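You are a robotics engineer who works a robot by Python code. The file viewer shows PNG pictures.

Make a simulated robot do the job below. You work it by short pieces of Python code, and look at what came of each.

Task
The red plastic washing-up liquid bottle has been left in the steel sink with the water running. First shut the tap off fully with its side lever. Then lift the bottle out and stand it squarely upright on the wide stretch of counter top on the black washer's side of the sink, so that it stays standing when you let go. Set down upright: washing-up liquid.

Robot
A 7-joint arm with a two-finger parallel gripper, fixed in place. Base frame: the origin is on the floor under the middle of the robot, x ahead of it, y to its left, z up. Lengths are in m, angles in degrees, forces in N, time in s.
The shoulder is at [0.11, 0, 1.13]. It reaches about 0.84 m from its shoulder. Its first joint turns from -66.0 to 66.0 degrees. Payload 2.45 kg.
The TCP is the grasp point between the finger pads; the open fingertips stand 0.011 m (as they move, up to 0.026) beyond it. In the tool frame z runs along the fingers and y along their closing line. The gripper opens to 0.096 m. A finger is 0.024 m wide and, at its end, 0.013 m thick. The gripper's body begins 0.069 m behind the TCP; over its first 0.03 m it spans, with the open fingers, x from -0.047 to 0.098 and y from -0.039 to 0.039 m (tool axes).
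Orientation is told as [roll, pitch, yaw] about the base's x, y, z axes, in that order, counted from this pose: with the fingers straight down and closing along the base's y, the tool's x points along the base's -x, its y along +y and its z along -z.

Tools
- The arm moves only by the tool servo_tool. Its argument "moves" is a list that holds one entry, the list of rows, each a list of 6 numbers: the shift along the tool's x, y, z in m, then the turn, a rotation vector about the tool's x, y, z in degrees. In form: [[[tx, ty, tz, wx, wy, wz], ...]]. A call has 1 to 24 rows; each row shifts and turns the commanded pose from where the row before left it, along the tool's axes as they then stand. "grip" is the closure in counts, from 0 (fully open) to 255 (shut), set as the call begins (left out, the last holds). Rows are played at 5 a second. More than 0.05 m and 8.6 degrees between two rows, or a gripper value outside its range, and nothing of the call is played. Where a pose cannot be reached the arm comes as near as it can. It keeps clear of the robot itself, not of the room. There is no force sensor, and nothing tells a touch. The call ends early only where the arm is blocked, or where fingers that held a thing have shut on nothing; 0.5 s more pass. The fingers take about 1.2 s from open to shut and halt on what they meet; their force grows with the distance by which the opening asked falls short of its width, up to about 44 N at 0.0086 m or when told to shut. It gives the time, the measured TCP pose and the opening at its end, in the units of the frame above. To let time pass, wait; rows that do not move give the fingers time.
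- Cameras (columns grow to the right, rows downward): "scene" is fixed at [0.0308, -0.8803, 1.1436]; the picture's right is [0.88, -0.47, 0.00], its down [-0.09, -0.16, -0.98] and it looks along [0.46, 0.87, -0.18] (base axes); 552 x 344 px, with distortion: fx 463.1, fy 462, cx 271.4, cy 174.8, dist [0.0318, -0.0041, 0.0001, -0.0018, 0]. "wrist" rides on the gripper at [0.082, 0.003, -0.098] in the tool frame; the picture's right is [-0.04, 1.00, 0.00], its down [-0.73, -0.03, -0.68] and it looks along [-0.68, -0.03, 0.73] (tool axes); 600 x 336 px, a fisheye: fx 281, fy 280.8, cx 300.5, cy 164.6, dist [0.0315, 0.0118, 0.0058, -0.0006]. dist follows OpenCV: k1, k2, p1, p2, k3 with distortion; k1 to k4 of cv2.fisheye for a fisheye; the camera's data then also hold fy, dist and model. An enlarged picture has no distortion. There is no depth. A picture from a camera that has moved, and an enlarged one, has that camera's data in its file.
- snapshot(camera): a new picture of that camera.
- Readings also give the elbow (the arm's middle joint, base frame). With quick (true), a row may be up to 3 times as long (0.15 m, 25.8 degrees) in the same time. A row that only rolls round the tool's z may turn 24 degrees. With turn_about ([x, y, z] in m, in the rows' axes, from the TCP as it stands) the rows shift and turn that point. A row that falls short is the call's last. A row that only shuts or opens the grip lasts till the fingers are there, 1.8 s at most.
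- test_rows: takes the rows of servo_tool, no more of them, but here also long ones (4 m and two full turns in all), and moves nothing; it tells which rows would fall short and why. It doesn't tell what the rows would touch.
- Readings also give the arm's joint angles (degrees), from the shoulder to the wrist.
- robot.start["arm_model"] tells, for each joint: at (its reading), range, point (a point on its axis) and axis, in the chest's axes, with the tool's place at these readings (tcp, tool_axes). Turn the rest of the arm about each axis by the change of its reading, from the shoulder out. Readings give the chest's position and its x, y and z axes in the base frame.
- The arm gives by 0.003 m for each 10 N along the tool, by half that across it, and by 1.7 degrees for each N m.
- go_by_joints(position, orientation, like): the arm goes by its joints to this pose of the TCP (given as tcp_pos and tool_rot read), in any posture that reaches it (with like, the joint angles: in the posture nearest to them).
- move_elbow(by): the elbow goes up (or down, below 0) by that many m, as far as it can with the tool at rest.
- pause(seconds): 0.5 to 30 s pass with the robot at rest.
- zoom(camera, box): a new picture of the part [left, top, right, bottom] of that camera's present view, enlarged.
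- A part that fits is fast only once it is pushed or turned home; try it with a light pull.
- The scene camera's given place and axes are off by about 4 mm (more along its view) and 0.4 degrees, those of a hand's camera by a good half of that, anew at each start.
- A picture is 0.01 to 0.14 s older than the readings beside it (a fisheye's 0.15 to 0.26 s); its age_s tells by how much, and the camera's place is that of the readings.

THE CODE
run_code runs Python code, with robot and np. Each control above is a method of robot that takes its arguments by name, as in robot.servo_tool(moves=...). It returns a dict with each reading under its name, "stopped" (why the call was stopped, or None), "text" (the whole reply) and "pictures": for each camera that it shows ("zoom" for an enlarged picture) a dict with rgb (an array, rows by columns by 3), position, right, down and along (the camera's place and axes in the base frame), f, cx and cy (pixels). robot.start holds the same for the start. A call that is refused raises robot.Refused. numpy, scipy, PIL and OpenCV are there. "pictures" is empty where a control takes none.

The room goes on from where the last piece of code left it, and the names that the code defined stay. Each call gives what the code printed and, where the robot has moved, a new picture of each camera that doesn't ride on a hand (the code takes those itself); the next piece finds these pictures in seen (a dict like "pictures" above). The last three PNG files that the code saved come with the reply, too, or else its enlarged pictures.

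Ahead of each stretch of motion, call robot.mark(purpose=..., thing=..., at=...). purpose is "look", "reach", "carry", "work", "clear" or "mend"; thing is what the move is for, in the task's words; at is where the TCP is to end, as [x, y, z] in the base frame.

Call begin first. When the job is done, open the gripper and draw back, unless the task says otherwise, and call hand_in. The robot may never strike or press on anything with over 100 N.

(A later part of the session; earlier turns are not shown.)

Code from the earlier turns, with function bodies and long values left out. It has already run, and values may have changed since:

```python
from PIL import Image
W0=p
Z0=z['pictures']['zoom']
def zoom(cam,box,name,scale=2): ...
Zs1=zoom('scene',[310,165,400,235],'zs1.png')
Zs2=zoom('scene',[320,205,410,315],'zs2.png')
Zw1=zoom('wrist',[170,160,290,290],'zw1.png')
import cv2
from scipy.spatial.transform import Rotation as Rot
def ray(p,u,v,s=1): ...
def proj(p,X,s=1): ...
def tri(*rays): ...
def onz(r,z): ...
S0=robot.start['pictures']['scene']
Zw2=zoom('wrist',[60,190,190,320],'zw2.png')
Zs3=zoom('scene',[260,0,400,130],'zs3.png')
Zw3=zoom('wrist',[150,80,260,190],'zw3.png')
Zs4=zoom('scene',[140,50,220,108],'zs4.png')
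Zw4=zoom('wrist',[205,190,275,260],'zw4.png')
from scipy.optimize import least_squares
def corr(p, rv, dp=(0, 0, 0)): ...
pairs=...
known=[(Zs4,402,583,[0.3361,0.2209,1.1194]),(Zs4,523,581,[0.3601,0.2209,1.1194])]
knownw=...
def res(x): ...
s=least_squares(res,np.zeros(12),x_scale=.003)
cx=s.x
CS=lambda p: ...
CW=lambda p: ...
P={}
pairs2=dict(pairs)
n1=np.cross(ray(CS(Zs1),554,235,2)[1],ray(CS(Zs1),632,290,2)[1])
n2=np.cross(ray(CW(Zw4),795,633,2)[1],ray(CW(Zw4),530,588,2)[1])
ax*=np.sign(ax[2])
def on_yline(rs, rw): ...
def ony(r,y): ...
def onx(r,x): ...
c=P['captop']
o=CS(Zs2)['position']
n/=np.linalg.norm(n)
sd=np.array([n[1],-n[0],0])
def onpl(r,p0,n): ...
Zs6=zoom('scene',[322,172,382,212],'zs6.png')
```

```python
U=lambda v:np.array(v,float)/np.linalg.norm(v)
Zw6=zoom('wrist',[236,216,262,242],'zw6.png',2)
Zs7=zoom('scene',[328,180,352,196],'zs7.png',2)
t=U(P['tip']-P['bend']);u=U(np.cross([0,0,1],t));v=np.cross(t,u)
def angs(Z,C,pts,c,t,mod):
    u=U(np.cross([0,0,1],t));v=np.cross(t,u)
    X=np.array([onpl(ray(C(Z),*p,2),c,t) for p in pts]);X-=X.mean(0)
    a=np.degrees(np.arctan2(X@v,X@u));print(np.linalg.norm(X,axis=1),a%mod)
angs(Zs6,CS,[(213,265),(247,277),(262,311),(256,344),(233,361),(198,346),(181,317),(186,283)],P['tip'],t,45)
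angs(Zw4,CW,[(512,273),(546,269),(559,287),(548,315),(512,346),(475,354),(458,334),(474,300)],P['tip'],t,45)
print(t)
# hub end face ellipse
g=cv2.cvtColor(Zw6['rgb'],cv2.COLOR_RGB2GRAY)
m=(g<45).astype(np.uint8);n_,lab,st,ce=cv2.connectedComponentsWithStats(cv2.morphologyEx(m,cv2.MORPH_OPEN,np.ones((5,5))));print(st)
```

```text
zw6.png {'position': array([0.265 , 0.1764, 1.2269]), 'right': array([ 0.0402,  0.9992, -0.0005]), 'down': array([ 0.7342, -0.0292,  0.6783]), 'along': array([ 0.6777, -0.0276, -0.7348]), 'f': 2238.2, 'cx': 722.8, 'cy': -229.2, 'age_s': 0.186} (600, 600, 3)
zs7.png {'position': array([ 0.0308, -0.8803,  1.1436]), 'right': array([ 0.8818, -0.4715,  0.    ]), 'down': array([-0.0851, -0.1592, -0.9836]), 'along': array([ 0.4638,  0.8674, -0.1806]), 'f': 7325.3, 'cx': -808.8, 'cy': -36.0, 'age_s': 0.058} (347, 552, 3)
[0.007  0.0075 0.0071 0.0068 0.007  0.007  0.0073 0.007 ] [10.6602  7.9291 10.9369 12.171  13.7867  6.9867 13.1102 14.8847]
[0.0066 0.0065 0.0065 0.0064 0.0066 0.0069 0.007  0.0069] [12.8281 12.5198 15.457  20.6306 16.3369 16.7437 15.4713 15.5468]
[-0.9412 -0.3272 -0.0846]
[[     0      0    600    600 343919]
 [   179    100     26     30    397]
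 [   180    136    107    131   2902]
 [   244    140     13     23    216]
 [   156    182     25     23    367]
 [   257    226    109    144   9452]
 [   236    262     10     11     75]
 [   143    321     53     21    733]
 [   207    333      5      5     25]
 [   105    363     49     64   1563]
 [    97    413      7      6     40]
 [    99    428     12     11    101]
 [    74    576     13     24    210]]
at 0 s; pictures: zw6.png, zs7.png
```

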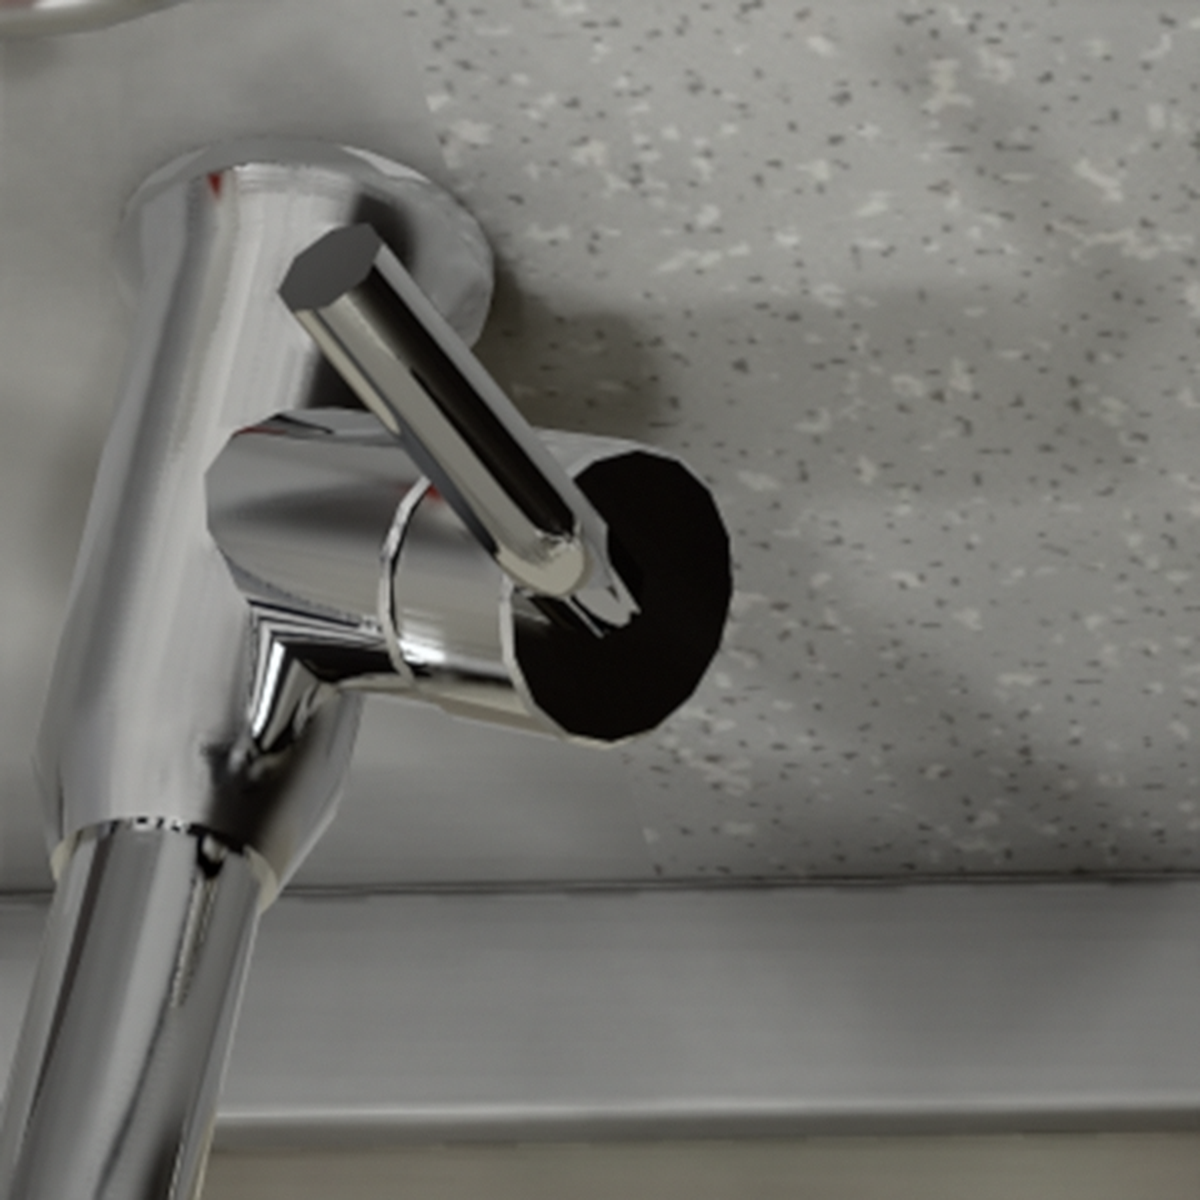

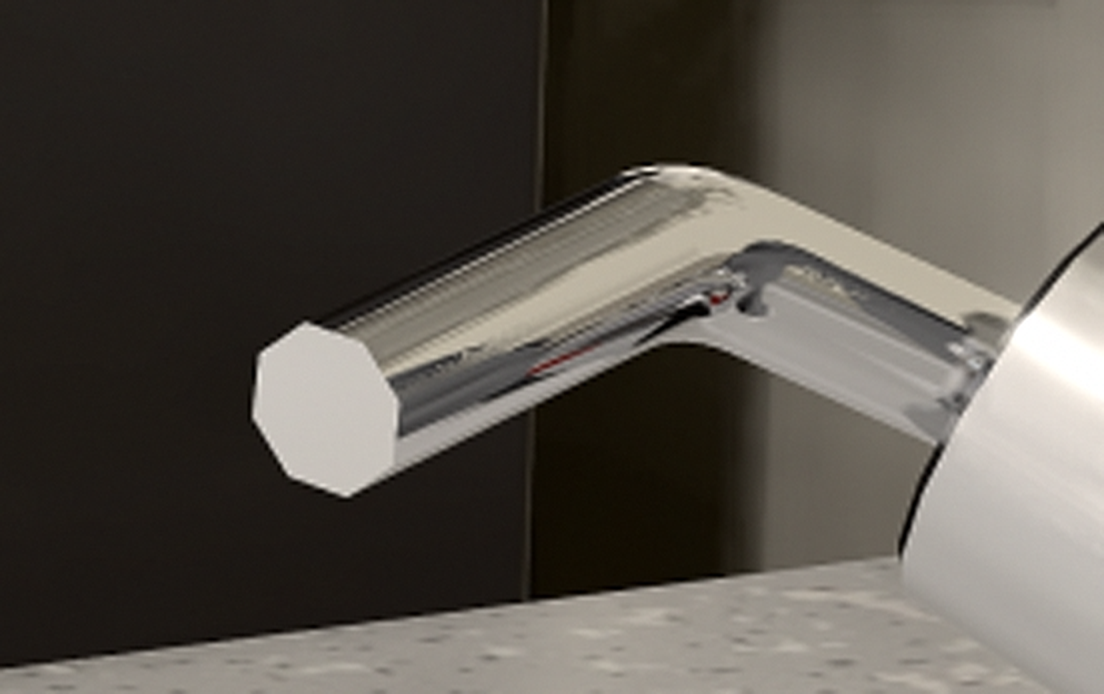

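```python
hv=np.array([(600,460),(640,450),(680,461),(711,492),(730,540),(733,590),(722,645),(697,692),(660,728),(616,743),(572,738),(537,708),(516,660),(512,610)],float)
def frame(az,el):
    a=np.array([np.cos(el)*np.cos(az),np.cos(el)*np.sin(az),np.sin(el)]);e1=U(np.cross([0,0,1],a));e2=np.cross(a,e1);return a,e1,e2
def res(x):
    a,e1,e2=frame(x[3],x[4]);ph=x[6]-np.arange(len(hv))*np.pi/8
    X=x[:3]+x[5]*(np.outer(np.cos(ph),e1)+np.outer(np.sin(ph),e2))
    return np.r_[(proj(CW(Zw6),X,2)-hv).ravel()/2,(proj(CS(Zs6),x[:3],2)[0]-[607,298])/3]
best=min((least_squares(res,np.r_[P['root'],np.radians(119),np.radians(33),0.02,p0]) for p0 in(-1,0,1,3)),key=lambda s:s.cost)
x=best.x;print(x[:3],np.degrees(x[3:5]),x[5],np.degrees(x[6])%22.5,best.cost)
A,E1,E2=frame(x[3],x[4]);H=x[:3].copy();print(A,E1,E2)
vert=np.cos(np.radians(13))*u+np.sin(np.radians(13))*v
for th in range(-90,100,10):
    Rr=Rot.from_rotvec(A*np.radians(th));t2=Rr.apply(t);u2=U(np.cross([0,0,1],t2));v2=np.cross(t2,u2);w=Rr.apply(vert)
    print(th,Rr.apply(P['bend']-H),Rr.apply(P['tip']-H),t2,round(np.degrees(np.arctan2(w@v2,w@u2)),1))
AM=robot.start['arm_model'];CH=np.array(robot.start['chest position'])
def fk(q):
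    R=np.eye(3);T=np.zeros(3);pts=[]
    for i in range(7):
        p=np.array(AM['point'][i]);Ri=Rot.from_rotvec(U(AM['axis'][i])*np.radians(q[i]-AM['at'][i])).as_matrix()
        pts.append(R@p+T+CH);T=R@(p-Ri@p)+T;R=R@Ri
    return R@np.array(AM['tcp'])+T+CH,R@np.array(AM['tool_axes']).T,np.array(pts)
RNG=np.array(AM['range'])
def ik(p,R,q0):
    q0=np.clip(q0,RNG[:,0]+.01,RNG[:,1]-.01)
    def f(q):
        a,b,_=fk(q);return np.r_[(a-p)*1000,np.degrees(Rot.from_matrix(b@R.T).as_rotvec())*3,(q-q0)*.02]
    s=least_squares(f,q0,bounds=(RNG[:,0],RNG[:,1]));return s.x,np.linalg.norm(s.fun[:6])
R0=np.diag([-1.,1,-1])
def rpy2R(r):return Rot.from_euler('xyz',r,degrees=True).as_matrix()@R0
def R2rpy(R):return Rot.from_matrix(R@R0.T).as_euler('xyz',degrees=True)
```

```text
[0.7676 0.0495 0.8874] [117.6042  26.6821] 0.018988159995888296 9.589132509685918 15.150522037004732
[-0.414   0.7918  0.449 ] [-0.8862 -0.4634  0.    ] [ 0.2081 -0.3979  0.8935]
-90 [-0.0209  0.0244 -0.0192] [-0.0272  0.053  -0.0645] [-0.1183  0.5309 -0.8391] -63.0
-80 [-0.0252  0.0212 -0.0177] [-0.04    0.0457 -0.0634] [-0.2739  0.4544 -0.8476] -46.5
-70 [-0.029   0.0179 -0.0154] [-0.0518  0.0377 -0.0601] [-0.4223  0.3664 -0.8291] -30.4
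-60 [-0.0322  0.0145 -0.0123] [-0.0624  0.029  -0.0546] [-0.559   0.2694 -0.7842] -17.2
-50 [-0.0347  0.0111 -0.0086] [-0.0713  0.0201 -0.0471] [-0.6799  0.1664 -0.7141] -7.2
-40 [-0.0363  0.0079 -0.0043] [-0.0784  0.0111 -0.0378] [-0.7813  0.0606 -0.6211] -0.1
-30 [-0.0371  0.0048  0.0003] [-0.0835  0.0024 -0.0271] [-0.8602 -0.0447 -0.508 ] 5.1
-20 [-0.037   0.0021  0.0052] [-0.0863 -0.0058 -0.0152] [-0.9141 -0.1465 -0.3782] 8.7
-10 [-0.036  -0.0002  0.0102] [-0.0868 -0.0132 -0.0025] [-0.9413 -0.2417 -0.2356] 11.3
0 [-0.0342 -0.002   0.0151] [-0.0849 -0.0197  0.0105] [-0.9412 -0.3272 -0.0846] 13.0
10 [-0.0315 -0.0034  0.0198] [-0.0808 -0.025   0.0236] [-0.9136 -0.4006  0.0703] 14.0
20 [-0.0282 -0.0041  0.0243] [-0.0745 -0.0289  0.0363] [-0.8594 -0.4596  0.2243] 14.2
30 [-0.0242 -0.0043  0.0282] [-0.0663 -0.0314  0.0483] [-0.7802 -0.5024  0.3727] 13.8
40 [-0.0198 -0.0038  0.0315] [-0.0564 -0.0323  0.0591] [-0.6785 -0.5277  0.511 ] 12.4
50 [-0.015  -0.0028  0.0342] [-0.045  -0.0316  0.0684] [-0.5574 -0.5347  0.6351] 9.9
60 [-0.0099 -0.0013  0.0361] [-0.0326 -0.0295  0.076 ] [-0.4205 -0.5233  0.7412] 5.7
70 [-0.0049  0.0008  0.0371] [-0.0195 -0.0258  0.0816] [-0.272  -0.4937  0.826 ] -1.2
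80 [0.0001 0.0033 0.0373] [-0.0061 -0.0208  0.0851] [-0.1163 -0.4469  0.887 ] -12.5
90 [0.0049 0.0062 0.0366] [ 0.0071 -0.0145  0.0863] [ 0.0416 -0.3843  0.9223] -30.5
at 0 s; pictures: none, as the robot has not moved
```

```python
A,E1,E2=frame(np.radians(118),np.radians(27.7))
G0=P['tip']-t*0.018
def lever(th,G=None,tt=None):
    G=G0 if G is None else G;tt=t if tt is None else tt
    Rr=Rot.from_rotvec(A*np.radians(th));return H+Rr.apply(G-H),Rr.apply(tt)
Rs=rpy2R([0,0,0]);ps=np.array(robot.start['tcp_pos'])
camT={k:Rs.T@(CW(W0)[k]-(ps if k=='position' else 0)) for k in('position','right','down','along')}
def wcam(p,R):
    q=dict(W0)
    for k in camT:q[k]=R@camT[k]+(p if k=='position' else 0)
    return q
stream=np.array([[0.66,-0.175,z] for z in(0.96,0.85,0.75)])
q0=np.array(AM['at'])
for z in[U([0.8,-0.3,-0.5]),U([0.65,-0.55,-0.5]),-A,U([0.6,-0.4,-0.7]),U([.8,0,-.6])]:
    print('z',z);q=q0
    for th in(0,20,45,70,90):
        g,tt=lever(th);y=U(np.cross(z,tt));R=np.stack([np.cross(y,z),y,z],1);p=g-0.008*z
        q,e=ik(p,R,q);pts=fk(q)[2];c=wcam(p,R)
        print(th,np.round(q),round(e,1),'wr',pts[5].round(2),'el',pts[3].round(2),'cam',c['position'].round(2),proj(c,stream).round().tolist())
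```

```text
z [ 0.8081 -0.303  -0.5051]
0 [  -7.   58.   10.  101. -135.   48.  101.] 0.1 wr [0.52 0.1  1.01] el [0.4  0.04 1.28] cam [0.57 0.02 0.91] [[-73.0, -40.0], [78.0, -197.0], [225.0, -269.0]]
20 [ -12.   55.    2.  101. -133.   42.   79.] 0.0 wr [0.53 0.1  1.03] el [0.38 0.06 1.29] cam [ 0.59 -0.01  0.96] [[26.0, -291.0], [300.0, -301.0], [438.0, -252.0]]
45 [ -20.   54.  -11.   97. -130.   32.   50.] 0.0 wr [0.55 0.09 1.05] el [0.37 0.09 1.3 ] cam [ 0.63 -0.02  1.02] [[147.0, 637.0], [569.0, -167.0], [585.0, -75.0]]
70 [ -29.   58.  -26.   91. -126.   21.   26.] 0.0 wr [0.57 0.1  1.07] el [0.37 0.13 1.28] cam [0.68 0.   1.06] [[709.0, -110.0], [628.0, 25.0], [590.0, 79.0]]
90 [ -37.   64.  -39.   84. -124.   10.   15.] 0.0 wr [0.59 0.11 1.07] el [0.36 0.17 1.25] cam [0.71 0.03 1.07] [[717.0, 60.0], [612.0, 128.0], [560.0, 158.0]]
z [ 0.6583 -0.557  -0.5064]
0 [-54.  79. -55.  88. -27.  12.  41.] 0.0 wr [0.55 0.16 1.01] el [0.32 0.25 1.17] cam [0.57 0.05 0.92] [[22.0, -75.0], [172.0, -158.0], [293.0, -188.0]]
20 [-51.  75. -52.  88. -38.  14.  25.] 0.0 wr [0.56 0.15 1.03] el [0.32 0.23 1.2 ] cam [0.59 0.03 0.97] [[121.0, -215.0], [310.0, -200.0], [415.0, -163.0]]
45 [-46.  70. -46.  84. -48.  19.   0.] 0.0 wr [0.58 0.15 1.05] el [0.34 0.21 1.23] cam [0.63 0.02 1.02] [[375.0, -277.0], [475.0, -139.0], [512.0, -65.0]]
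70 [-39.  67. -37.  76. -53.  26. -28.] 0.0 wr [0.6  0.16 1.07] el [0.36 0.18 1.24] cam [0.68 0.03 1.06] [[575.0, -146.0], [551.0, -17.0], [533.0, 44.0]]
90 [-34.  68. -30.  68. -55.  32. -52.] 0.0 wr [0.63 0.17 1.07] el [0.37 0.16 1.23] cam [0.72 0.05 1.07] [[625.0, -12.0], [556.0, 72.0], [517.0, 114.0]]
z [ 0.4157 -0.7818 -0.4648]
0 [-38.  76. -29.  65. -45.  53.  41.] 0.0 wr [0.61 0.21 1.  ] el [0.37 0.19 1.19] cam [0.58 0.09 0.93] [[101.0, -56.0], [230.0, -96.0], [329.0, -108.0]]
20 [-35.  73. -26.  64. -48.  55.  20.] 0.0 wr [0.62 0.2  1.02] el [0.38 0.17 1.2 ] cam [0.6  0.07 0.98] [[174.0, -139.0], [313.0, -115.0], [397.0, -85.0]]
45 [-31.  72. -22.  59. -51.  59.  -8.] 0.0 wr [0.63 0.2  1.05] el [0.39 0.15 1.2 ] cam [0.64 0.06 1.03] [[325.0, -181.0], [412.0, -85.0], [453.0, -25.0]]
70 [-27.  76. -17.  47. -52.  64. -39.] 0.0 wr [0.66 0.21 1.06] el [0.4  0.14 1.19] cam [0.69 0.06 1.06] [[466.0, -125.0], [471.0, -17.0], [469.0, 43.0]]
90 [-24.  83. -14.  30. -52.  71. -67.] 0.0 wr [0.68 0.22 1.06] el [0.41 0.13 1.15] cam [0.73 0.08 1.07] [[527.0, -42.0], [485.0, 44.0], [459.0, 92.0]]
z [ 0.597  -0.398  -0.6965]
0 [-42.  65. -41.  90. -24.   9.  28.] 0.0 wr [0.57 0.13 1.06] el [0.35 0.19 1.25] cam [0.57 0.04 0.94] [[-44.0, -19.0], [100.0, -127.0], [212.0, -172.0]]
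20 [-38.  61. -37.  89. -35.  11.  13.] 0.0 wr [0.57 0.12 1.08] el [0.35 0.17 1.27] cam [0.59 0.01 0.98] [[17.0, -196.0], [223.0, -213.0], [333.0, -193.0]]
45 [-31.  57. -28.  84. -45.  18. -13.] 0.0 wr [0.59 0.12 1.1 ] el [0.36 0.14 1.28] cam [ 0.63 -0.01  1.03] [[314.0, -353.0], [434.0, -198.0], [472.0, -126.0]]
70 [-24.  57. -18.  76. -50.  26. -44.] 0.0 wr [0.62 0.12 1.11] el [0.37 0.11 1.28] cam [0.69 0.   1.07] [[610.0, -191.0], [556.0, -59.0], [530.0, -4.0]]
90 [-19.  60. -10.  68. -52.  32. -69.] 0.0 wr [0.64 0.13 1.11] el [0.39 0.09 1.27] cam [0.74 0.03 1.08] [[665.0, -9.0], [571.0, 53.0], [524.0, 83.0]]
z [ 0.8  0.  -0.6]
0 [-24.  57. -24. 105.  -9. -32.   2.] 0.0 wr [0.52 0.04 1.03] el [0.37 0.1  1.29] cam [0.57 0.   0.9 ] [[-147.0, 132.0], [-75.0, -104.0], [45.0, -247.0]]
20 [-29.  57. -33. 104. -18. -31. -11.] 0.0 wr [0.53 0.03 1.05] el [0.37 0.12 1.29] cam [ 0.6  -0.03  0.94] [[686.0, 416.0], [470.0, 636.0], [296.0, 697.0]]
45 [-36.  62. -46. 100. -33. -31. -32.] 0.0 wr [0.55 0.03 1.08] el [0.36 0.16 1.27] cam [ 0.65 -0.05  1.01] [[162.0, 490.0], [654.0, -224.0], [636.0, -121.0]]
70 [-40.  68. -56.  93. -43. -33. -49.] 0.0 wr [0.57 0.03 1.09] el [0.36 0.18 1.24] cam [ 0.7  -0.03  1.06] [[-196.0, 295.0], [679.0, 90.0], [619.0, 113.0]]
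90 [-40.  72. -60.  87. -49. -33. -56.] 0.0 wr [0.59 0.04 1.09] el [0.36 0.18 1.22] cam [ 0.73 -0.    1.07] [[768.0, 196.0], [634.0, 197.0], [575.0, 197.0]]
at 0 s; pictures: none, as the robot has not moved
```

```python
for z in[U([0.8,-0.3,-0.5]),U([0.72,-0.45,-0.52]),U([0.65,-0.55,-0.5]),-A,U([0.65,-0.35,-0.67]),U([.8,0,-.6])]:
    print('z',z);q=np.array([-20,55,-10,100,20,-30,100.])
    for th in(0,20,45,70,90):
        g,tt=lever(th);y=-U(np.cross(z,tt));R=np.stack([np.cross(y,z),y,z],1);p=g-0.008*z
        q,e=ik(p,R,q);pts=fk(q)[2];c=wcam(p,R)
        print(th,np.round(q),round(e,1),'wr',pts[5].round(2),'el',pts[3].round(2),'cam',c['position'].round(2),proj(c,stream).round().tolist())
```

```text
z [ 0.8081 -0.303  -0.5051]
0 [-19.  58.  -7. 101.  46. -40. 113.] 0.0 wr [0.52 0.1  1.01] el [0.38 0.09 1.28] cam [0.66 0.12 1.  ] [[499.0, 248.0], [399.0, 238.0], [332.0, 230.0]]
20 [-26.  56. -17. 101.  45. -33.  93.] 0.0 wr [0.53 0.1  1.03] el [0.37 0.12 1.29] cam [0.66 0.13 0.99] [[388.0, 289.0], [298.0, 255.0], [236.0, 227.0]]
45 [-35.  59. -32.  97.  41. -21.  73.] 0.0 wr [0.55 0.09 1.05] el [0.36 0.15 1.28] cam [0.66 0.13 0.97] [[248.0, 301.0], [171.0, 237.0], [119.0, 184.0]]
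70 [-41.  64. -44.  91.  33. -12.  60.] 0.0 wr [0.57 0.1  1.07] el [0.35 0.18 1.25] cam [0.66 0.13 0.96] [[123.0, 280.0], [62.0, 186.0], [25.0, 108.0]]
90 [-42.  69. -49.  84.  26.  -6.  53.] 0.0 wr [0.59 0.11 1.07] el [0.35 0.19 1.23] cam [0.67 0.12 0.95] [[34.0, 248.0], [-11.0, 130.0], [-31.0, 31.0]]
z [ 0.7232 -0.452  -0.5223]
0 [-21.  59.  -5.  94.  69. -42.  90.] 0.0 wr [0.54 0.14 1.02] el [0.38 0.1  1.27] cam [0.68 0.13 0.99] [[478.0, 223.0], [382.0, 210.0], [316.0, 200.0]]
20 [-23.  57.  -9.  94.  72. -38.  65.] 0.0 wr [0.55 0.13 1.04] el [0.38 0.11 1.28] cam [0.68 0.14 0.98] [[383.0, 260.0], [298.0, 224.0], [237.0, 196.0]]
45 [-24.  56. -12.  90.  78. -34.  29.] 0.0 wr [0.57 0.13 1.06] el [0.37 0.11 1.29] cam [0.68 0.14 0.97] [[263.0, 272.0], [191.0, 210.0], [141.0, 160.0]]
70 [-22.  58. -11.  83.  86. -33.  -8.] 0.0 wr [0.59 0.13 1.07] el [0.38 0.1  1.28] cam [0.68 0.14 0.96] [[149.0, 253.0], [95.0, 165.0], [61.0, 93.0]]
90 [-21.  60.  -8.  76.  91. -35. -36.] 0.0 wr [0.61 0.14 1.07] el [0.39 0.1  1.27] cam [0.68 0.13 0.95] [[65.0, 219.0], [30.0, 110.0], [15.0, 21.0]]
z [ 0.6583 -0.557  -0.5064]
0 [-18.  62.   3.  88.  79. -51.  76.] 0.0 wr [0.55 0.16 1.01] el [0.39 0.09 1.26] cam [0.69 0.14 0.98] [[462.0, 205.0], [369.0, 191.0], [303.0, 181.0]]
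20 [-18.  60.   2.  88.  81. -49.  51.] 0.0 wr [0.56 0.15 1.03] el [0.39 0.09 1.27] cam [0.69 0.15 0.98] [[378.0, 238.0], [294.0, 202.0], [232.0, 174.0]]
45 [-17.  59.   1.  84.  85. -48.  17.] 0.0 wr [0.58 0.15 1.05] el [0.39 0.09 1.27] cam [0.69 0.15 0.96] [[269.0, 250.0], [199.0, 189.0], [148.0, 140.0]]
70 [-16.  61.   3.  76.  89. -48. -17.] 0.0 wr [0.61 0.16 1.07] el [0.39 0.08 1.26] cam [0.69 0.15 0.95] [[164.0, 232.0], [113.0, 148.0], [79.0, 78.0]]
90 [-15.  64.   5.  68.  92. -50. -43.] 0.0 wr [0.63 0.17 1.07] el [0.4  0.08 1.25] cam [0.69 0.14 0.94] [[85.0, 198.0], [54.0, 96.0], [40.0, 10.0]]
z [ 0.4157 -0.7818 -0.4648]
0 [-14.  74.  18.  65.  91. -77.  52.] 0.0 wr [0.61 0.21 1.  ] el [0.42 0.08 1.2 ] cam [0.73 0.15 0.96] [[437.0, 152.0], [347.0, 135.0], [279.0, 124.0]]
20 [-13.  72.  18.  64.  92. -76.  30.] 0.0 wr [0.62 0.2  1.02] el [0.42 0.08 1.21] cam [0.73 0.15 0.96] [[372.0, 181.0], [290.0, 143.0], [228.0, 115.0]]
45 [-12.  72.  19.  59.  92. -77.  -1.] 0.0 wr [0.63 0.2  1.05] el [0.42 0.08 1.21] cam [0.73 0.16 0.95] [[285.0, 194.0], [221.0, 132.0], [171.0, 83.0]]
70 [-13.  76.  20.  47.  93. -78. -34.] 0.0 wr [0.66 0.21 1.06] el [0.42 0.08 1.18] cam [0.73 0.16 0.94] [[200.0, 179.0], [158.0, 99.0], [127.0, 31.0]]
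90 [-16.  83.  21.  30.  94. -79. -64.] 0.0 wr [0.68 0.22 1.06] el [0.42 0.1  1.14] cam [0.73 0.16 0.94] [[137.0, 149.0], [118.0, 55.0], [109.0, -24.0]]
z [ 0.652  -0.3511 -0.6721]
0 [-15.  55.  -1.  94.  77. -30.  83.] 0.0 wr [0.55 0.11 1.05] el [0.38 0.07 1.29] cam [0.69 0.11 1.01] [[510.0, 233.0], [414.0, 208.0], [351.0, 191.0]]
20 [-16.  53.  -3.  93.  82. -28.  56.] 0.0 wr [0.56 0.11 1.07] el [0.38 0.07 1.3 ] cam [0.69 0.13 1.01] [[415.0, 272.0], [333.0, 228.0], [277.0, 196.0]]
45 [-13.  53.  -1.  88.  90. -28.  15.] 0.0 wr [0.58 0.11 1.09] el [0.38 0.06 1.3 ] cam [0.69 0.14 1.  ] [[285.0, 289.0], [221.0, 223.0], [178.0, 172.0]]
70 [-10.  54.   4.  81.  96. -32. -27.] 0.0 wr [0.61 0.11 1.1 ] el [0.38 0.05 1.3 ] cam [0.68 0.14 0.98] [[156.0, 270.0], [113.0, 180.0], [89.0, 110.0]]
90 [ -8.  58.   8.  73. 100. -35. -55.] 0.0 wr [0.63 0.12 1.11] el [0.39 0.05 1.28] cam [0.68 0.13 0.97] [[60.0, 232.0], [40.0, 122.0], [37.0, 38.0]]
z [ 0.8  0.  -0.6]
0 [  5.  54.  13. 105.  15. -33. 133.] 0.0 wr [0.52 0.04 1.03] el [ 0.39 -0.02  1.3 ] cam [0.66 0.07 1.02] [[585.0, 284.0], [470.0, 266.0], [405.0, 253.0]]
20 [ -1.  51.   3. 104.   9. -28. 118.] 0.0 wr [0.53 0.03 1.05] el [0.38 0.01 1.31] cam [0.66 0.09 1.02] [[450.0, 337.0], [355.0, 297.0], [297.0, 269.0]]
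45 [-12.  50. -12. 100.  -5. -23.  96.] 0.0 wr [0.55 0.03 1.08] el [0.37 0.05 1.32] cam [0.64 0.11 1.  ] [[245.0, 359.0], [169.0, 284.0], [122.0, 228.0]]
70 [-18.  53. -21.  93. -18. -18.  80.] 0.0 wr [0.57 0.03 1.09] el [0.37 0.08 1.3 ] cam [0.64 0.09 0.97] [[73.0, 329.0], [14.0, 212.0], [-12.0, 124.0]]
90 [-20.  56. -24.  87. -26. -15.  72.] 0.0 wr [0.59 0.04 1.09] el [0.38 0.09 1.29] cam [0.65 0.08 0.96] [[-34.0, 298.0], [-77.0, 147.0], [-82.0, 34.0]]
at 0 s; pictures: none, as the robot has not moved
```

```python
from scipy.spatial.transform import Slerp
def rows_from(poses):
    rows=[]
    for (p,R),(p2,R2) in zip(poses[:-1],poses[1:]):
        rows.append([float(a) for a in np.r_[R.T@(p2-p),np.degrees(Rot.from_matrix(R.T@R2).as_rotvec())]])
    return rows
def ease(n,k=0.5):
    s=np.linspace(0,1,n+1);return (1-k)*s+k*(3*s*s-2*s**3)
def bez(ctrl,s):
    c=[np.array(a,float) for a in ctrl]
    while len(c)>1:c=[a+(b-a)*s for a,b in zip(c[:-1],c[1:])]
    return c[0]
def path(ctrl,Ra,Rb,n,k=0.5):
    sl=Slerp([0,1],Rot.from_matrix([Ra,Rb]))
    return [(bez(ctrl,s),sl(min(s,1)).as_matrix()) for s in ease(n,k)]
def show(poses,q,step=2):
    for i,(p,R) in enumerate(poses):
        q,e=ik(p,R,q);pts=fk(q)[2]
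        if i%step==0 or i==len(poses)-1:print(i,p.round(3),np.round(q),round(e,1),'wr',pts[5].round(2),'el',pts[3].round(2),'cam',wcam(p,R)['position'].round(2))
ZL=U([0.72,-0.45,-0.52])
def lpose(th,back=0.008):
    g,tt=lever(th);y=-U(np.cross(ZL,tt));return g-back*ZL,np.stack([np.cross(y,ZL),y,ZL],1)
pp,Rp=lpose(0,0.065)
poses=path([ps,[0.50,0.08,1.07],pp],Rs,Rp,22,0.4)
rows=rows_from(poses);print(np.linalg.norm(np.array(rows)[:,3:],axis=1).max())
show(poses,q0)
print(robot.test_rows(moves=[rows])['text'])
```

```text
8.343905075643887
0 [0.348 0.173 1.13 ] [-36.  -2.   0. 119.   0.  64.  36.] 0.0 wr [0.35 0.17 1.35] el [0.12 0.01 1.45] cam [0.27 0.18 1.23]
2 [0.368 0.161 1.122] [-34.  -3.  -2. 121.   1.  57.  40.] 0.0 wr [0.35 0.15 1.34] el [0.12 0.   1.45] cam [0.28 0.17 1.21]
4 [0.392 0.148 1.111] [-31.  -4.  -4. 125.   1.  48.  45.] 0.0 wr [0.36 0.13 1.32] el [0.12 0.   1.45] cam [0.3  0.17 1.2 ]
6 [0.42  0.133 1.098] [-29.  -3.  -6. 128.   2.  37.  53.] 0.0 wr [0.36 0.1  1.3 ] el [0.12 0.   1.45] cam [0.33 0.17 1.18]
8 [0.451 0.119 1.081] [-27.  -0.  -8. 132.   1.  23.  64.] 0.0 wr [0.36 0.09 1.28] el [0.14 0.01 1.45] cam [0.36 0.17 1.15]
10 [0.484 0.106 1.061] [-32.   5. -16. 134.  -9.   9.  86.] 0.0 wr [0.37 0.08 1.24] el [0.16 0.02 1.45] cam [0.4  0.17 1.13]
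12 [0.517 0.094 1.04 ] [-51.  15. -37. 135.  -0.  -5.  95.] 0.0 wr [0.38 0.08 1.21] el [0.19 0.07 1.44] cam [0.44 0.17 1.11]
14 [0.549 0.084 1.017] [-52.  26. -38. 132.  11. -16. 103.] 0.0 wr [0.39 0.09 1.17] el [0.22 0.11 1.41] cam [0.49 0.17 1.09]
16 [0.58  0.077 0.994] [-52.  37. -38. 127.  24. -21. 112.] 0.0 wr [0.42 0.11 1.13] el [0.25 0.16 1.38] cam [0.53 0.17 1.07]
18 [0.609 0.071 0.971] [-54.  47. -40. 120.  39. -21. 117.] 0.0 wr [0.44 0.13 1.1 ] el [0.27 0.19 1.33] cam [0.57 0.16 1.05]
20 [0.633 0.067 0.951] [-57.  58. -45. 112.  55. -16. 120.] 0.0 wr [0.47 0.15 1.07] el [0.28 0.23 1.29] cam [0.61 0.16 1.03]
22 [0.653 0.065 0.933] [-59.  67. -50. 104.  85. -11. 106.] 0.0 wr [0.5  0.16 1.05] el [0.28 0.25 1.24] cam [0.64 0.16 1.02]
every row is in reach
at 0 s; pictures: scene
```

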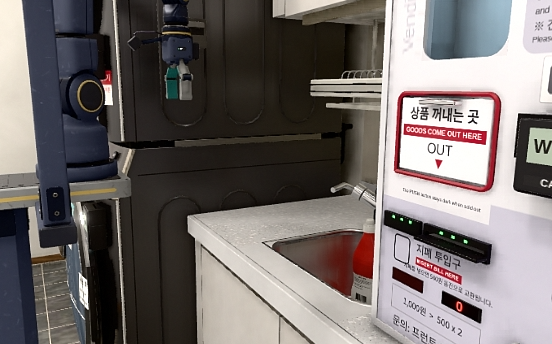

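```python
qp,e=ik(pp,Rp,np.array([-15,48,8,104,75,-55,88.]));print(qp,e)
for s in np.linspace(0,1,11):
    q=q0+(qp-q0)*s;p,R,pts=fk(q);print(p.round(3),'wr',pts[5].round(2),'el',pts[3].round(2),'cam',wcam(p,R)['position'].round(2))
print(pp,R2rpy(Rp))
```

```text
[-16.3914  52.4105   8.3764 103.8209  69.071  -52.5443  87.6844] 0.0014382598545472356
[0.348 0.173 1.13 ] wr [0.35 0.17 1.35] el [0.12 0.01 1.45] cam [0.27 0.18 1.23]
[0.382 0.215 1.111] wr [0.37 0.18 1.32] el [0.15 0.03 1.45] cam [0.3  0.22 1.2 ]
[0.421 0.249 1.095] wr [0.39 0.19 1.3 ] el [0.17 0.04 1.45] cam [0.34 0.26 1.19]
[0.465 0.272 1.08 ] wr [0.41 0.19 1.27] el [0.2  0.05 1.44] cam [0.38 0.29 1.17]
[0.511 0.281 1.065] wr [0.43 0.19 1.25] el [0.23 0.07 1.42] cam [0.43 0.3  1.15]
[0.557 0.275 1.048] wr [0.45 0.19 1.22] el [0.25 0.07 1.41] cam [0.48 0.31 1.14]
[0.599 0.255 1.029] wr [0.46 0.19 1.18] el [0.28 0.08 1.39] cam [0.52 0.3  1.12]
[0.632 0.22  1.006] wr [0.47 0.18 1.15] el [0.31 0.08 1.38] cam [0.57 0.28 1.1 ]
[0.654 0.174 0.982] wr [0.48 0.18 1.12] el [0.33 0.08 1.35] cam [0.6  0.25 1.07]
[0.661 0.121 0.957] wr [0.49 0.17 1.08] el [0.35 0.08 1.33] cam [0.63 0.2  1.04]
[0.653 0.065 0.933] wr [0.5  0.16 1.05] el [0.37 0.08 1.31] cam [0.64 0.16 1.02]
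[0.6526 0.0651 0.9334] [  55.4574   22.9135 -137.0088]
at 0 s; pictures: none, as the robot has not moved
```

```python
def path3(ctrl,Rlist,n,k=0.5):
    out=[]
    for s in ease(n,k):
        c=[Rot.from_matrix(R) for R in Rlist]
        while len(c)>1:c=[Rot.from_rotvec((b*a.inv()).as_rotvec()*s)*a for a,b in zip(c[:-1],c[1:])]
        out.append((bez(ctrl,s),c[0].as_matrix()))
    return out
Rm=Slerp([0,1],Rot.from_matrix([Rs,Rp]))(0.5).as_matrix()
def aim(R,z):
    z=U(z);w=np.cross(R[:,2],z);return Rot.from_rotvec(U(w)*np.arccos(np.clip(R[:,2]@z,-1,1))).as_matrix()@R
print(Rm[:,2])
for zm in([0.65,0.35,-0.67],[0.65,0.45,-0.62]):
    poses=path3([ps,[0.54,0.14,1.06],pp],[Rs,aim(Rm,zm),Rp],24,0.4)
    rows=rows_from(poses);print(np.linalg.norm(np.array(rows)[:,3:],axis=1).round(1))
    show(poses,q0,3)
```

```text
[ 0.5856  0.085  -0.8061]
[4.2 4.8 5.3 5.8 6.2 6.6 6.9 7.2 7.4 7.5 7.6 7.7 7.7 7.6 7.5 7.4 7.2 6.9
 6.6 6.2 5.8 5.4 4.8 4.2]
0 [0.348 0.173 1.13 ] [-36.  -2.   0. 119.   0.  64.  36.] 0.0 wr [0.35 0.17 1.35] el [0.12 0.01 1.45] cam [0.27 0.18 1.23]
3 [0.383 0.166 1.117] [-33.  -2.  -4. 122.   5.  52.  38.] 0.0 wr [0.36 0.14 1.33] el [0.12 0.01 1.45] cam [0.3  0.17 1.21]
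6 [0.426 0.157 1.098] [-29.  -1.  -7. 126.  13.  36.  39.] 0.0 wr [0.37 0.1  1.3 ] el [0.13 0.01 1.45] cam [0.33 0.17 1.18]
9 [0.473 0.145 1.074] [-24.   4.  -8. 131.  34.  17.  31.] 0.0 wr [0.38 0.08 1.26] el [0.16 0.02 1.45] cam [0.38 0.18 1.15]
12 [0.52  0.129 1.046] [-45.  14. -32. 134. 132.  14. -46.] 0.1 wr [0.38 0.08 1.21] el [0.19 0.06 1.44] cam [0.43 0.18 1.12]
15 [0.564 0.113 1.015] [-58.  32. -46. 132. 164.  27. -47.] 0.0 wr [0.4  0.09 1.15] el [0.23 0.15 1.39] cam [0.49 0.18 1.09]
18 [0.601 0.095 0.985] [-64.  52. -57. 124. 164.  26. -13.] 10.5 wr [0.43 0.11 1.11] el [0.25 0.23 1.32] cam [0.55 0.18 1.06]
21 [0.631 0.079 0.956] [-64.  64. -58. 113. 164.  13.  13.] 14.6 wr [0.47 0.13 1.08] el [0.26 0.26 1.26] cam [0.6  0.17 1.04]
24 [0.653 0.065 0.933] [-64.  74. -58. 104.  96.  -2. 100.] 0.9 wr [0.5  0.16 1.05] el [0.27 0.27 1.21] cam [0.64 0.16 1.02]
[4.3 4.8 5.4 5.8 6.2 6.6 6.9 7.2 7.4 7.5 7.6 7.7 7.7 7.6 7.6 7.4 7.2 7.
 6.7 6.3 5.9 5.5 4.9 4.3]
0 [0.348 0.173 1.13 ] [-36.  -2.   0. 119.   0.  64.  36.] 0.0 wr [0.35 0.17 1.35] el [0.12 0.01 1.45] cam [0.27 0.18 1.23]
3 [0.383 0.166 1.117] [-32.  -2.  -4. 122.   6.  52.  35.] 0.0 wr [0.36 0.14 1.33] el [0.12 0.01 1.45] cam [0.3  0.17 1.21]
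6 [0.426 0.157 1.098] [-28.  -1.  -8. 127.  18.  36.  33.] 0.0 wr [0.37 0.1  1.3 ] el [0.13 0.01 1.45] cam [0.33 0.17 1.18]
9 [0.473 0.145 1.074] [-23.   4.  -9. 132.  48.  18.  15.] 0.0 wr [0.38 0.07 1.25] el [0.16 0.02 1.45] cam [0.38 0.17 1.15]
12 [0.52  0.129 1.046] [-35.  14. -23. 135. 133.  18. -50.] 0.0 wr [0.38 0.07 1.2 ] el [0.2  0.05 1.44] cam [0.43 0.18 1.12]
15 [0.564 0.113 1.015] [-52.  31. -42. 134. 164.  31. -49.] 0.0 wr [0.39 0.08 1.15] el [0.24 0.13 1.4 ] cam [0.48 0.18 1.09]
18 [0.601 0.095 0.985] [-64.  53. -57. 126. 164.  31. -12.] 10.1 wr [0.43 0.1  1.11] el [0.25 0.23 1.31] cam [0.54 0.18 1.06]
21 [0.631 0.079 0.956] [-64.  65. -59. 114. 164.  15.  13.] 15.5 wr [0.47 0.13 1.08] el [0.26 0.26 1.26] cam [0.6  0.17 1.04]
24 [0.653 0.065 0.933] [-64.  74. -58. 104.  96.  -2. 100.] 0.9 wr [0.5  0.16 1.05] el [0.27 0.27 1.21] cam [0.64 0.16 1.02]
at 0 s; pictures: none, as the robot has not moved
```

```python
def showq(qa,qb,n=6):
    for s in np.linspace(0,1,n):
        q=qa+(qb-qa)*s;p,R,pts=fk(q);print(p.round(3),'wr',pts[5].round(2),'el',pts[3].round(2),'cam',wcam(p,R)['position'].round(2))
qm=np.array([-15,13,2,126,12,8,55.])
showq(q0,qm);showq(qm,qp)
pm,Rm,_=fk(qm);c=wcam(pm,Rm)
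print(R2rpy(Rm),proj(c,stream).round(),proj(c,[P['captop'],P['tip'],H,[.72,-.1,1.03]]).round())
```

```text
[0.348 0.173 1.13 ] wr [0.35 0.17 1.35] el [0.12 0.01 1.45] cam [0.27 0.18 1.23]
[0.383 0.181 1.109] wr [0.37 0.16 1.32] el [0.14 0.02 1.45] cam [0.3  0.19 1.2 ]
[0.419 0.181 1.09 ] wr [0.38 0.15 1.3 ] el [0.15 0.02 1.45] cam [0.33 0.2  1.17]
[0.456 0.174 1.074] wr [0.39 0.13 1.28] el [0.17 0.03 1.45] cam [0.36 0.2  1.15]
[0.491 0.158 1.061] wr [0.41 0.11 1.25] el [0.19 0.03 1.44] cam [0.4  0.19 1.13]
[0.524 0.134 1.051] wr [0.41 0.09 1.23] el [0.21 0.03 1.44] cam [0.43 0.18 1.12]
[0.524 0.134 1.051] wr [0.41 0.09 1.23] el [0.21 0.03 1.44] cam [0.43 0.18 1.12]
[0.574 0.15  1.04 ] wr [0.44 0.11 1.2 ] el [0.25 0.04 1.42] cam [0.49 0.21 1.11]
[0.618 0.148 1.024] wr [0.46 0.12 1.17] el [0.28 0.05 1.4 ] cam [0.54 0.22 1.1 ]
[0.648 0.131 1.   ] wr [0.48 0.14 1.13] el [0.32 0.06 1.37] cam [0.59 0.21 1.08]
[0.661 0.101 0.969] wr [0.49 0.15 1.09] el [0.35 0.07 1.34] cam [0.62 0.19 1.05]
[0.653 0.065 0.933] wr [0.5  0.16 1.05] el [0.37 0.08 1.31] cam [0.64 0.16 1.02]
[ 31.6746 -10.6832 -52.619 ] [[212. 271.]
 [188. 215.]
 [173. 174.]] [[240. 172.]
 [271. 145.]
 [315. 138.]
 [288. 278.]]
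at 0 s; pictures: none, as the robot has not moved
```

```python
L=lambda a:[float(v) for v in a]
robot.mark(purpose='reach',thing="tap's side lever",at=L(lpose(0)[0]))
r=robot.go_by_joints(position=L(pm),orientation=L(R2rpy(Rm)),like=L(qm));print(r['text'])
def snap(name):
    p=robot.snapshot(camera='wrist')['pictures']['wrist']
    Image.fromarray(p['rgb']).resize((1200,672),Image.LANCZOS).save(name);return p
W1=snap('w1.png')
Z1a=zoom('wrist',[190,70,350,200],'z1a.png')
Z1b=zoom('wrist',[150,170,330,320],'z1b.png')
```

```text
t: 1.7
tcp_pos: [0.5239, 0.1336, 1.0515]
tool_rot: [31.6, -10.7, -52.3]
opening: 0.096
joint angles: [-14.5, 13.0, 2.4, 125.9, 13.2, 8.2, 53.5]
elbow: [0.2083, 0.0281, 1.4376]
chest position: [0.1104, 0.0004, 1.1304]
chest axes: [[1.0, 0.0, 0.0], [0.0, 1.0, 0.0], [0.0, 0.0, 1.0]]
z1a.png {'position': array([0.4264, 0.1788, 1.1183]), 'right': array([0.6389, 0.565 , 0.5221]), 'down': array([ 0.0764, -0.722 ,  0.6877]), 'along': array([ 0.7655, -0.3995, -0.5044]), 'f': 980.2, 'cx': 419.4, 'cy': 414.3, 'age_s': 0.183} (600, 600, 3)
z1b.png {'position': array([0.4264, 0.1788, 1.1183]), 'right': array([0.6389, 0.565 , 0.5221]), 'down': array([ 0.0764, -0.722 ,  0.6877]), 'along': array([ 0.7655, -0.3995, -0.5044]), 'f': 781.2, 'cx': 509.1, 'cy': 29.3, 'age_s': 0.183} (600, 600, 3)
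at 2 s; pictures: scene, w1.png, z1a.png, z1b.png
```

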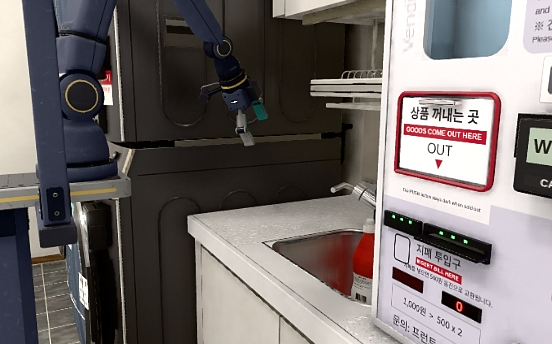

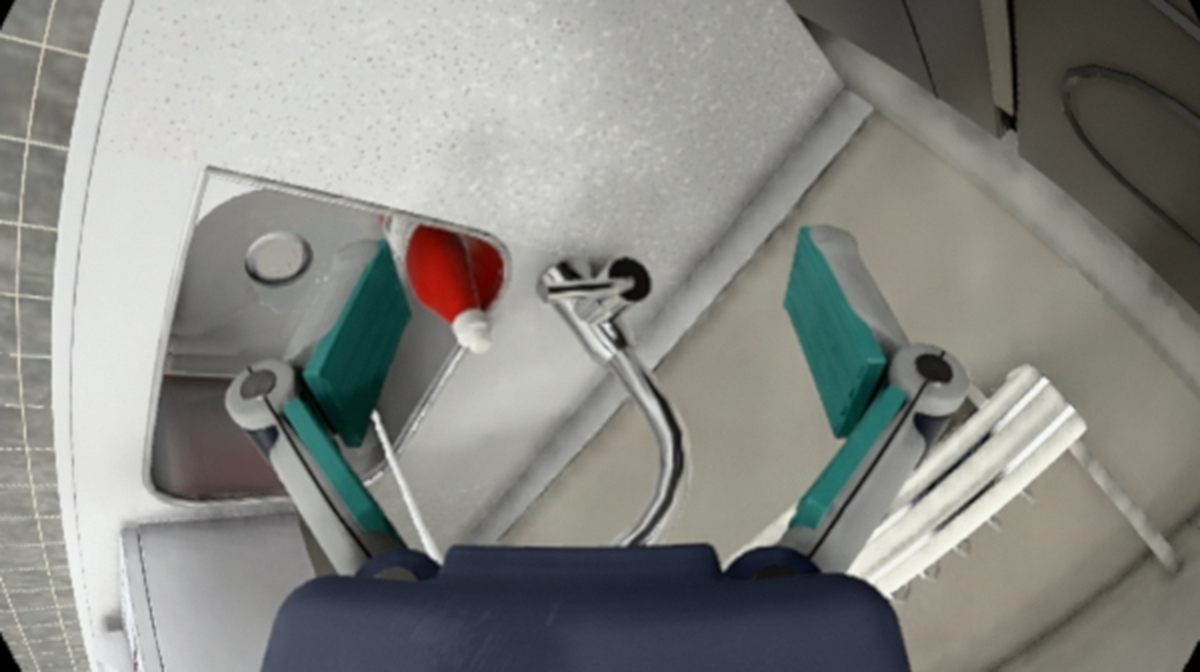

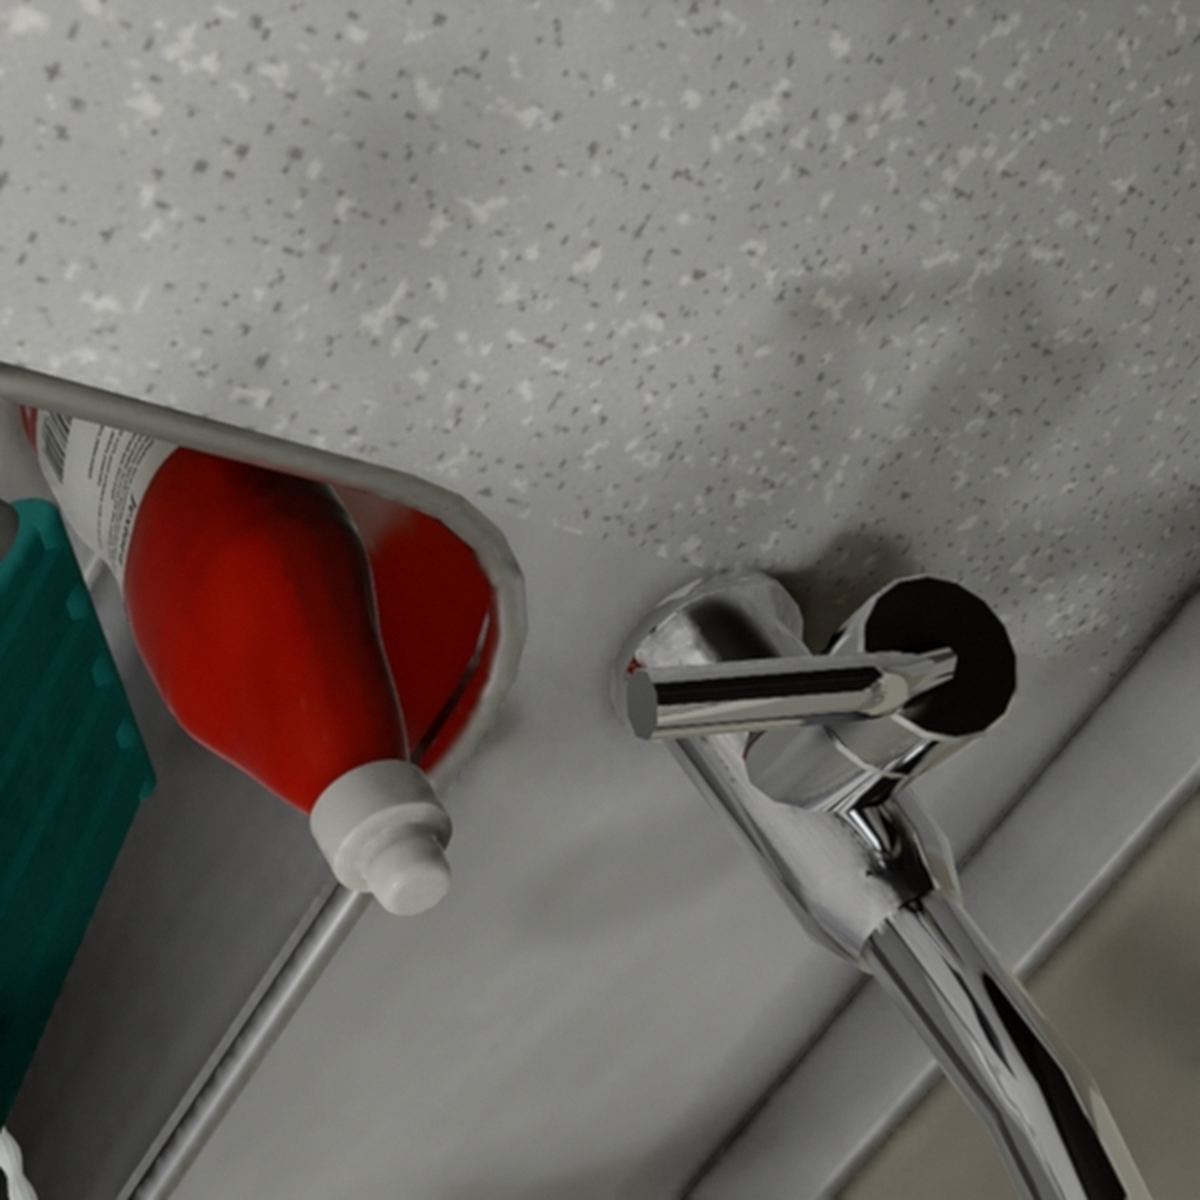

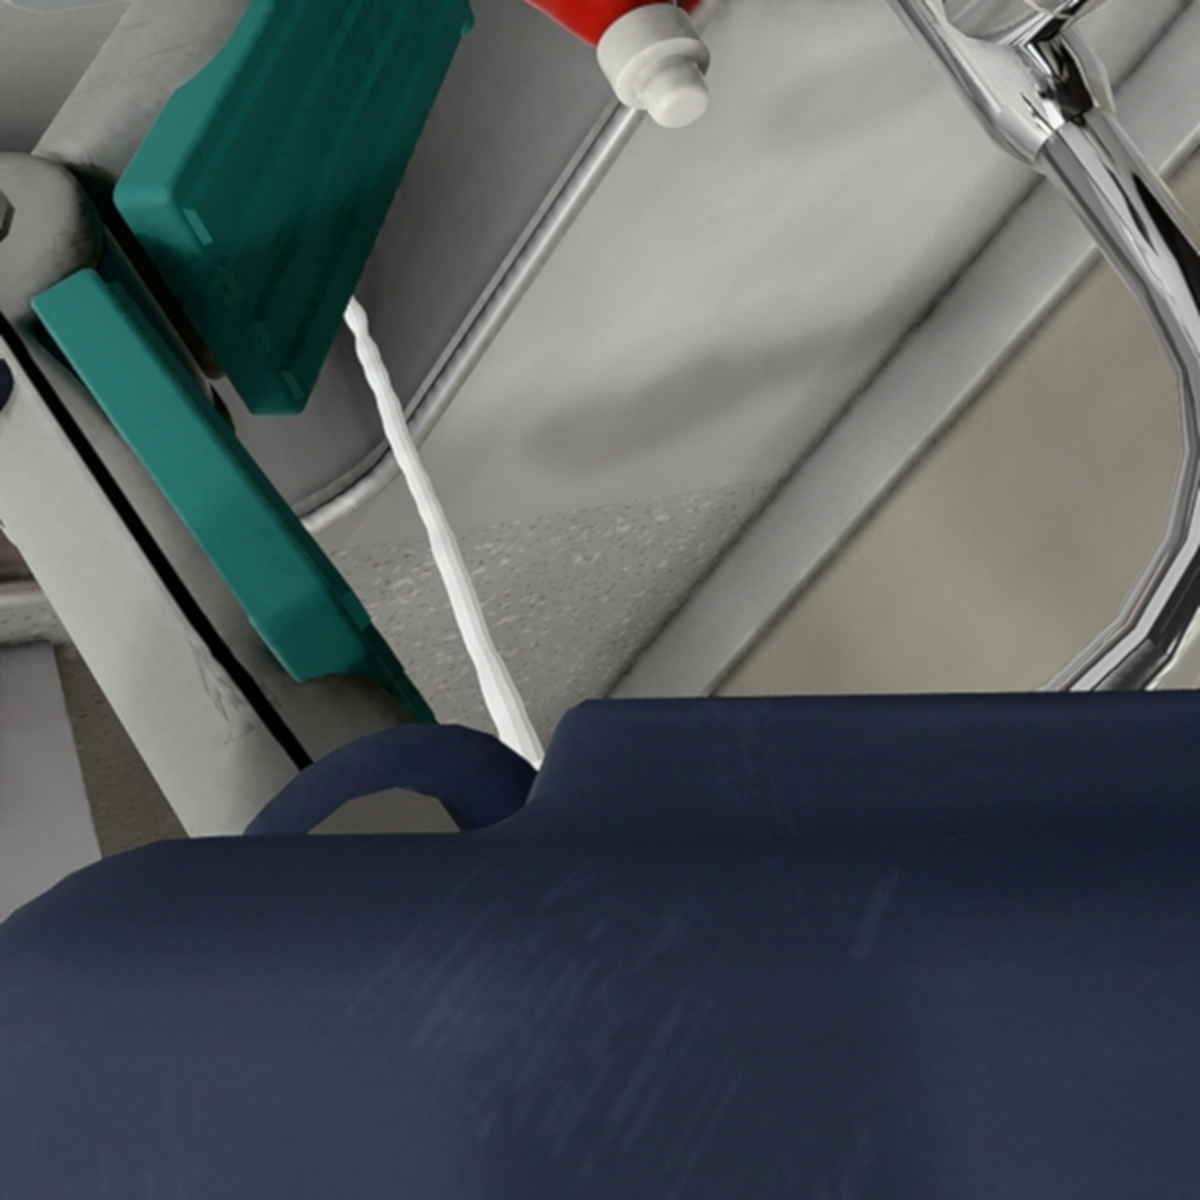

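```python
for k,uv in[('tip',(641,705)),('root',(940,657)),('captop',(415,887)),('bend',(880,682))]:
    a,b=pairs2[k];print(k,proj(CW(Z1a),P[k],2),uv,tri(ray(CS(a[0]),*a[1:]),ray(CW(b[0]),*b[1:]),ray(CW(Z1a),*uv,2)))
print('drain',tri(ray(CW(Zw3),288,340,2),ray(CW(W1),279,258,2)))
n=np.cross(ray(CW(Z1b),515,735,2)[1],[0,0,1]);print('stream top',onpl(ray(CW(Zw2),735,365,2),CW(Z1b)['position'],n))
err=np.linalg.norm(proj(CW(Z1a),P['tip'],2)[0]-[641,705])
if err<25:
    r=robot.go_by_joints(position=L(pp),orientation=L(R2rpy(Rp)),like=L(qp));print(r['text'])
    W2=snap('w2.png')
    Z2a=zoom('wrist',[200,10,400,200],'z2a.png')
```

```text
tip [[640.5184 684.5786]] (641, 705) (array([0.6823, 0.0286, 0.8991]), [0.0014, 0.0014, 0.0022])
root [[942.7769 638.5985]] (940, 657) (array([0.7659, 0.0478, 0.8892]), [0.0007, 0.0019, 0.0023])
captop [[413.9198 877.7918]] (415, 887) (array([ 0.7174, -0.0713,  0.8453]), [0.0005, 0.001, 0.0013])
bend [[878.1353 666.7816]] (880, 682) (array([0.7332, 0.0466, 0.9035]), [0.0012, 0.001, 0.0019])
drain (array([ 0.6191, -0.1849,  0.6055]), [0.0004, 0.0004])
stream top [ 0.6622 -0.1744  0.9797]
t: 3.5
tcp_pos: [0.6521, 0.0647, 0.9335]
tool_rot: [55.3, 22.9, -137.1]
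opening: 0.096
joint angles: [-16.7, 52.4, 8.0, 103.7, 69.5, -52.4, 87.5]
elbow: [0.3729, 0.0815, 1.3061]
chest position: [0.1104, 0.0004, 1.1304]
chest axes: [[1.0, 0.0, 0.0], [0.0, 1.0, 0.0], [0.0, 0.0, 1.0]]
z2a.png {'position': array([0.6376, 0.1585, 1.0184]), 'right': array([ 0.1244, -0.6582,  0.7425]), 'down': array([-0.9898, -0.1345,  0.0466]), 'along': array([ 0.0691, -0.7407, -0.6682]), 'f': 733.9, 'cx': 301.4, 'cy': 483.6, 'age_s': 0.183} (600, 600, 3)
at 3 s; pictures: scene, w2.png, z2a.png
```

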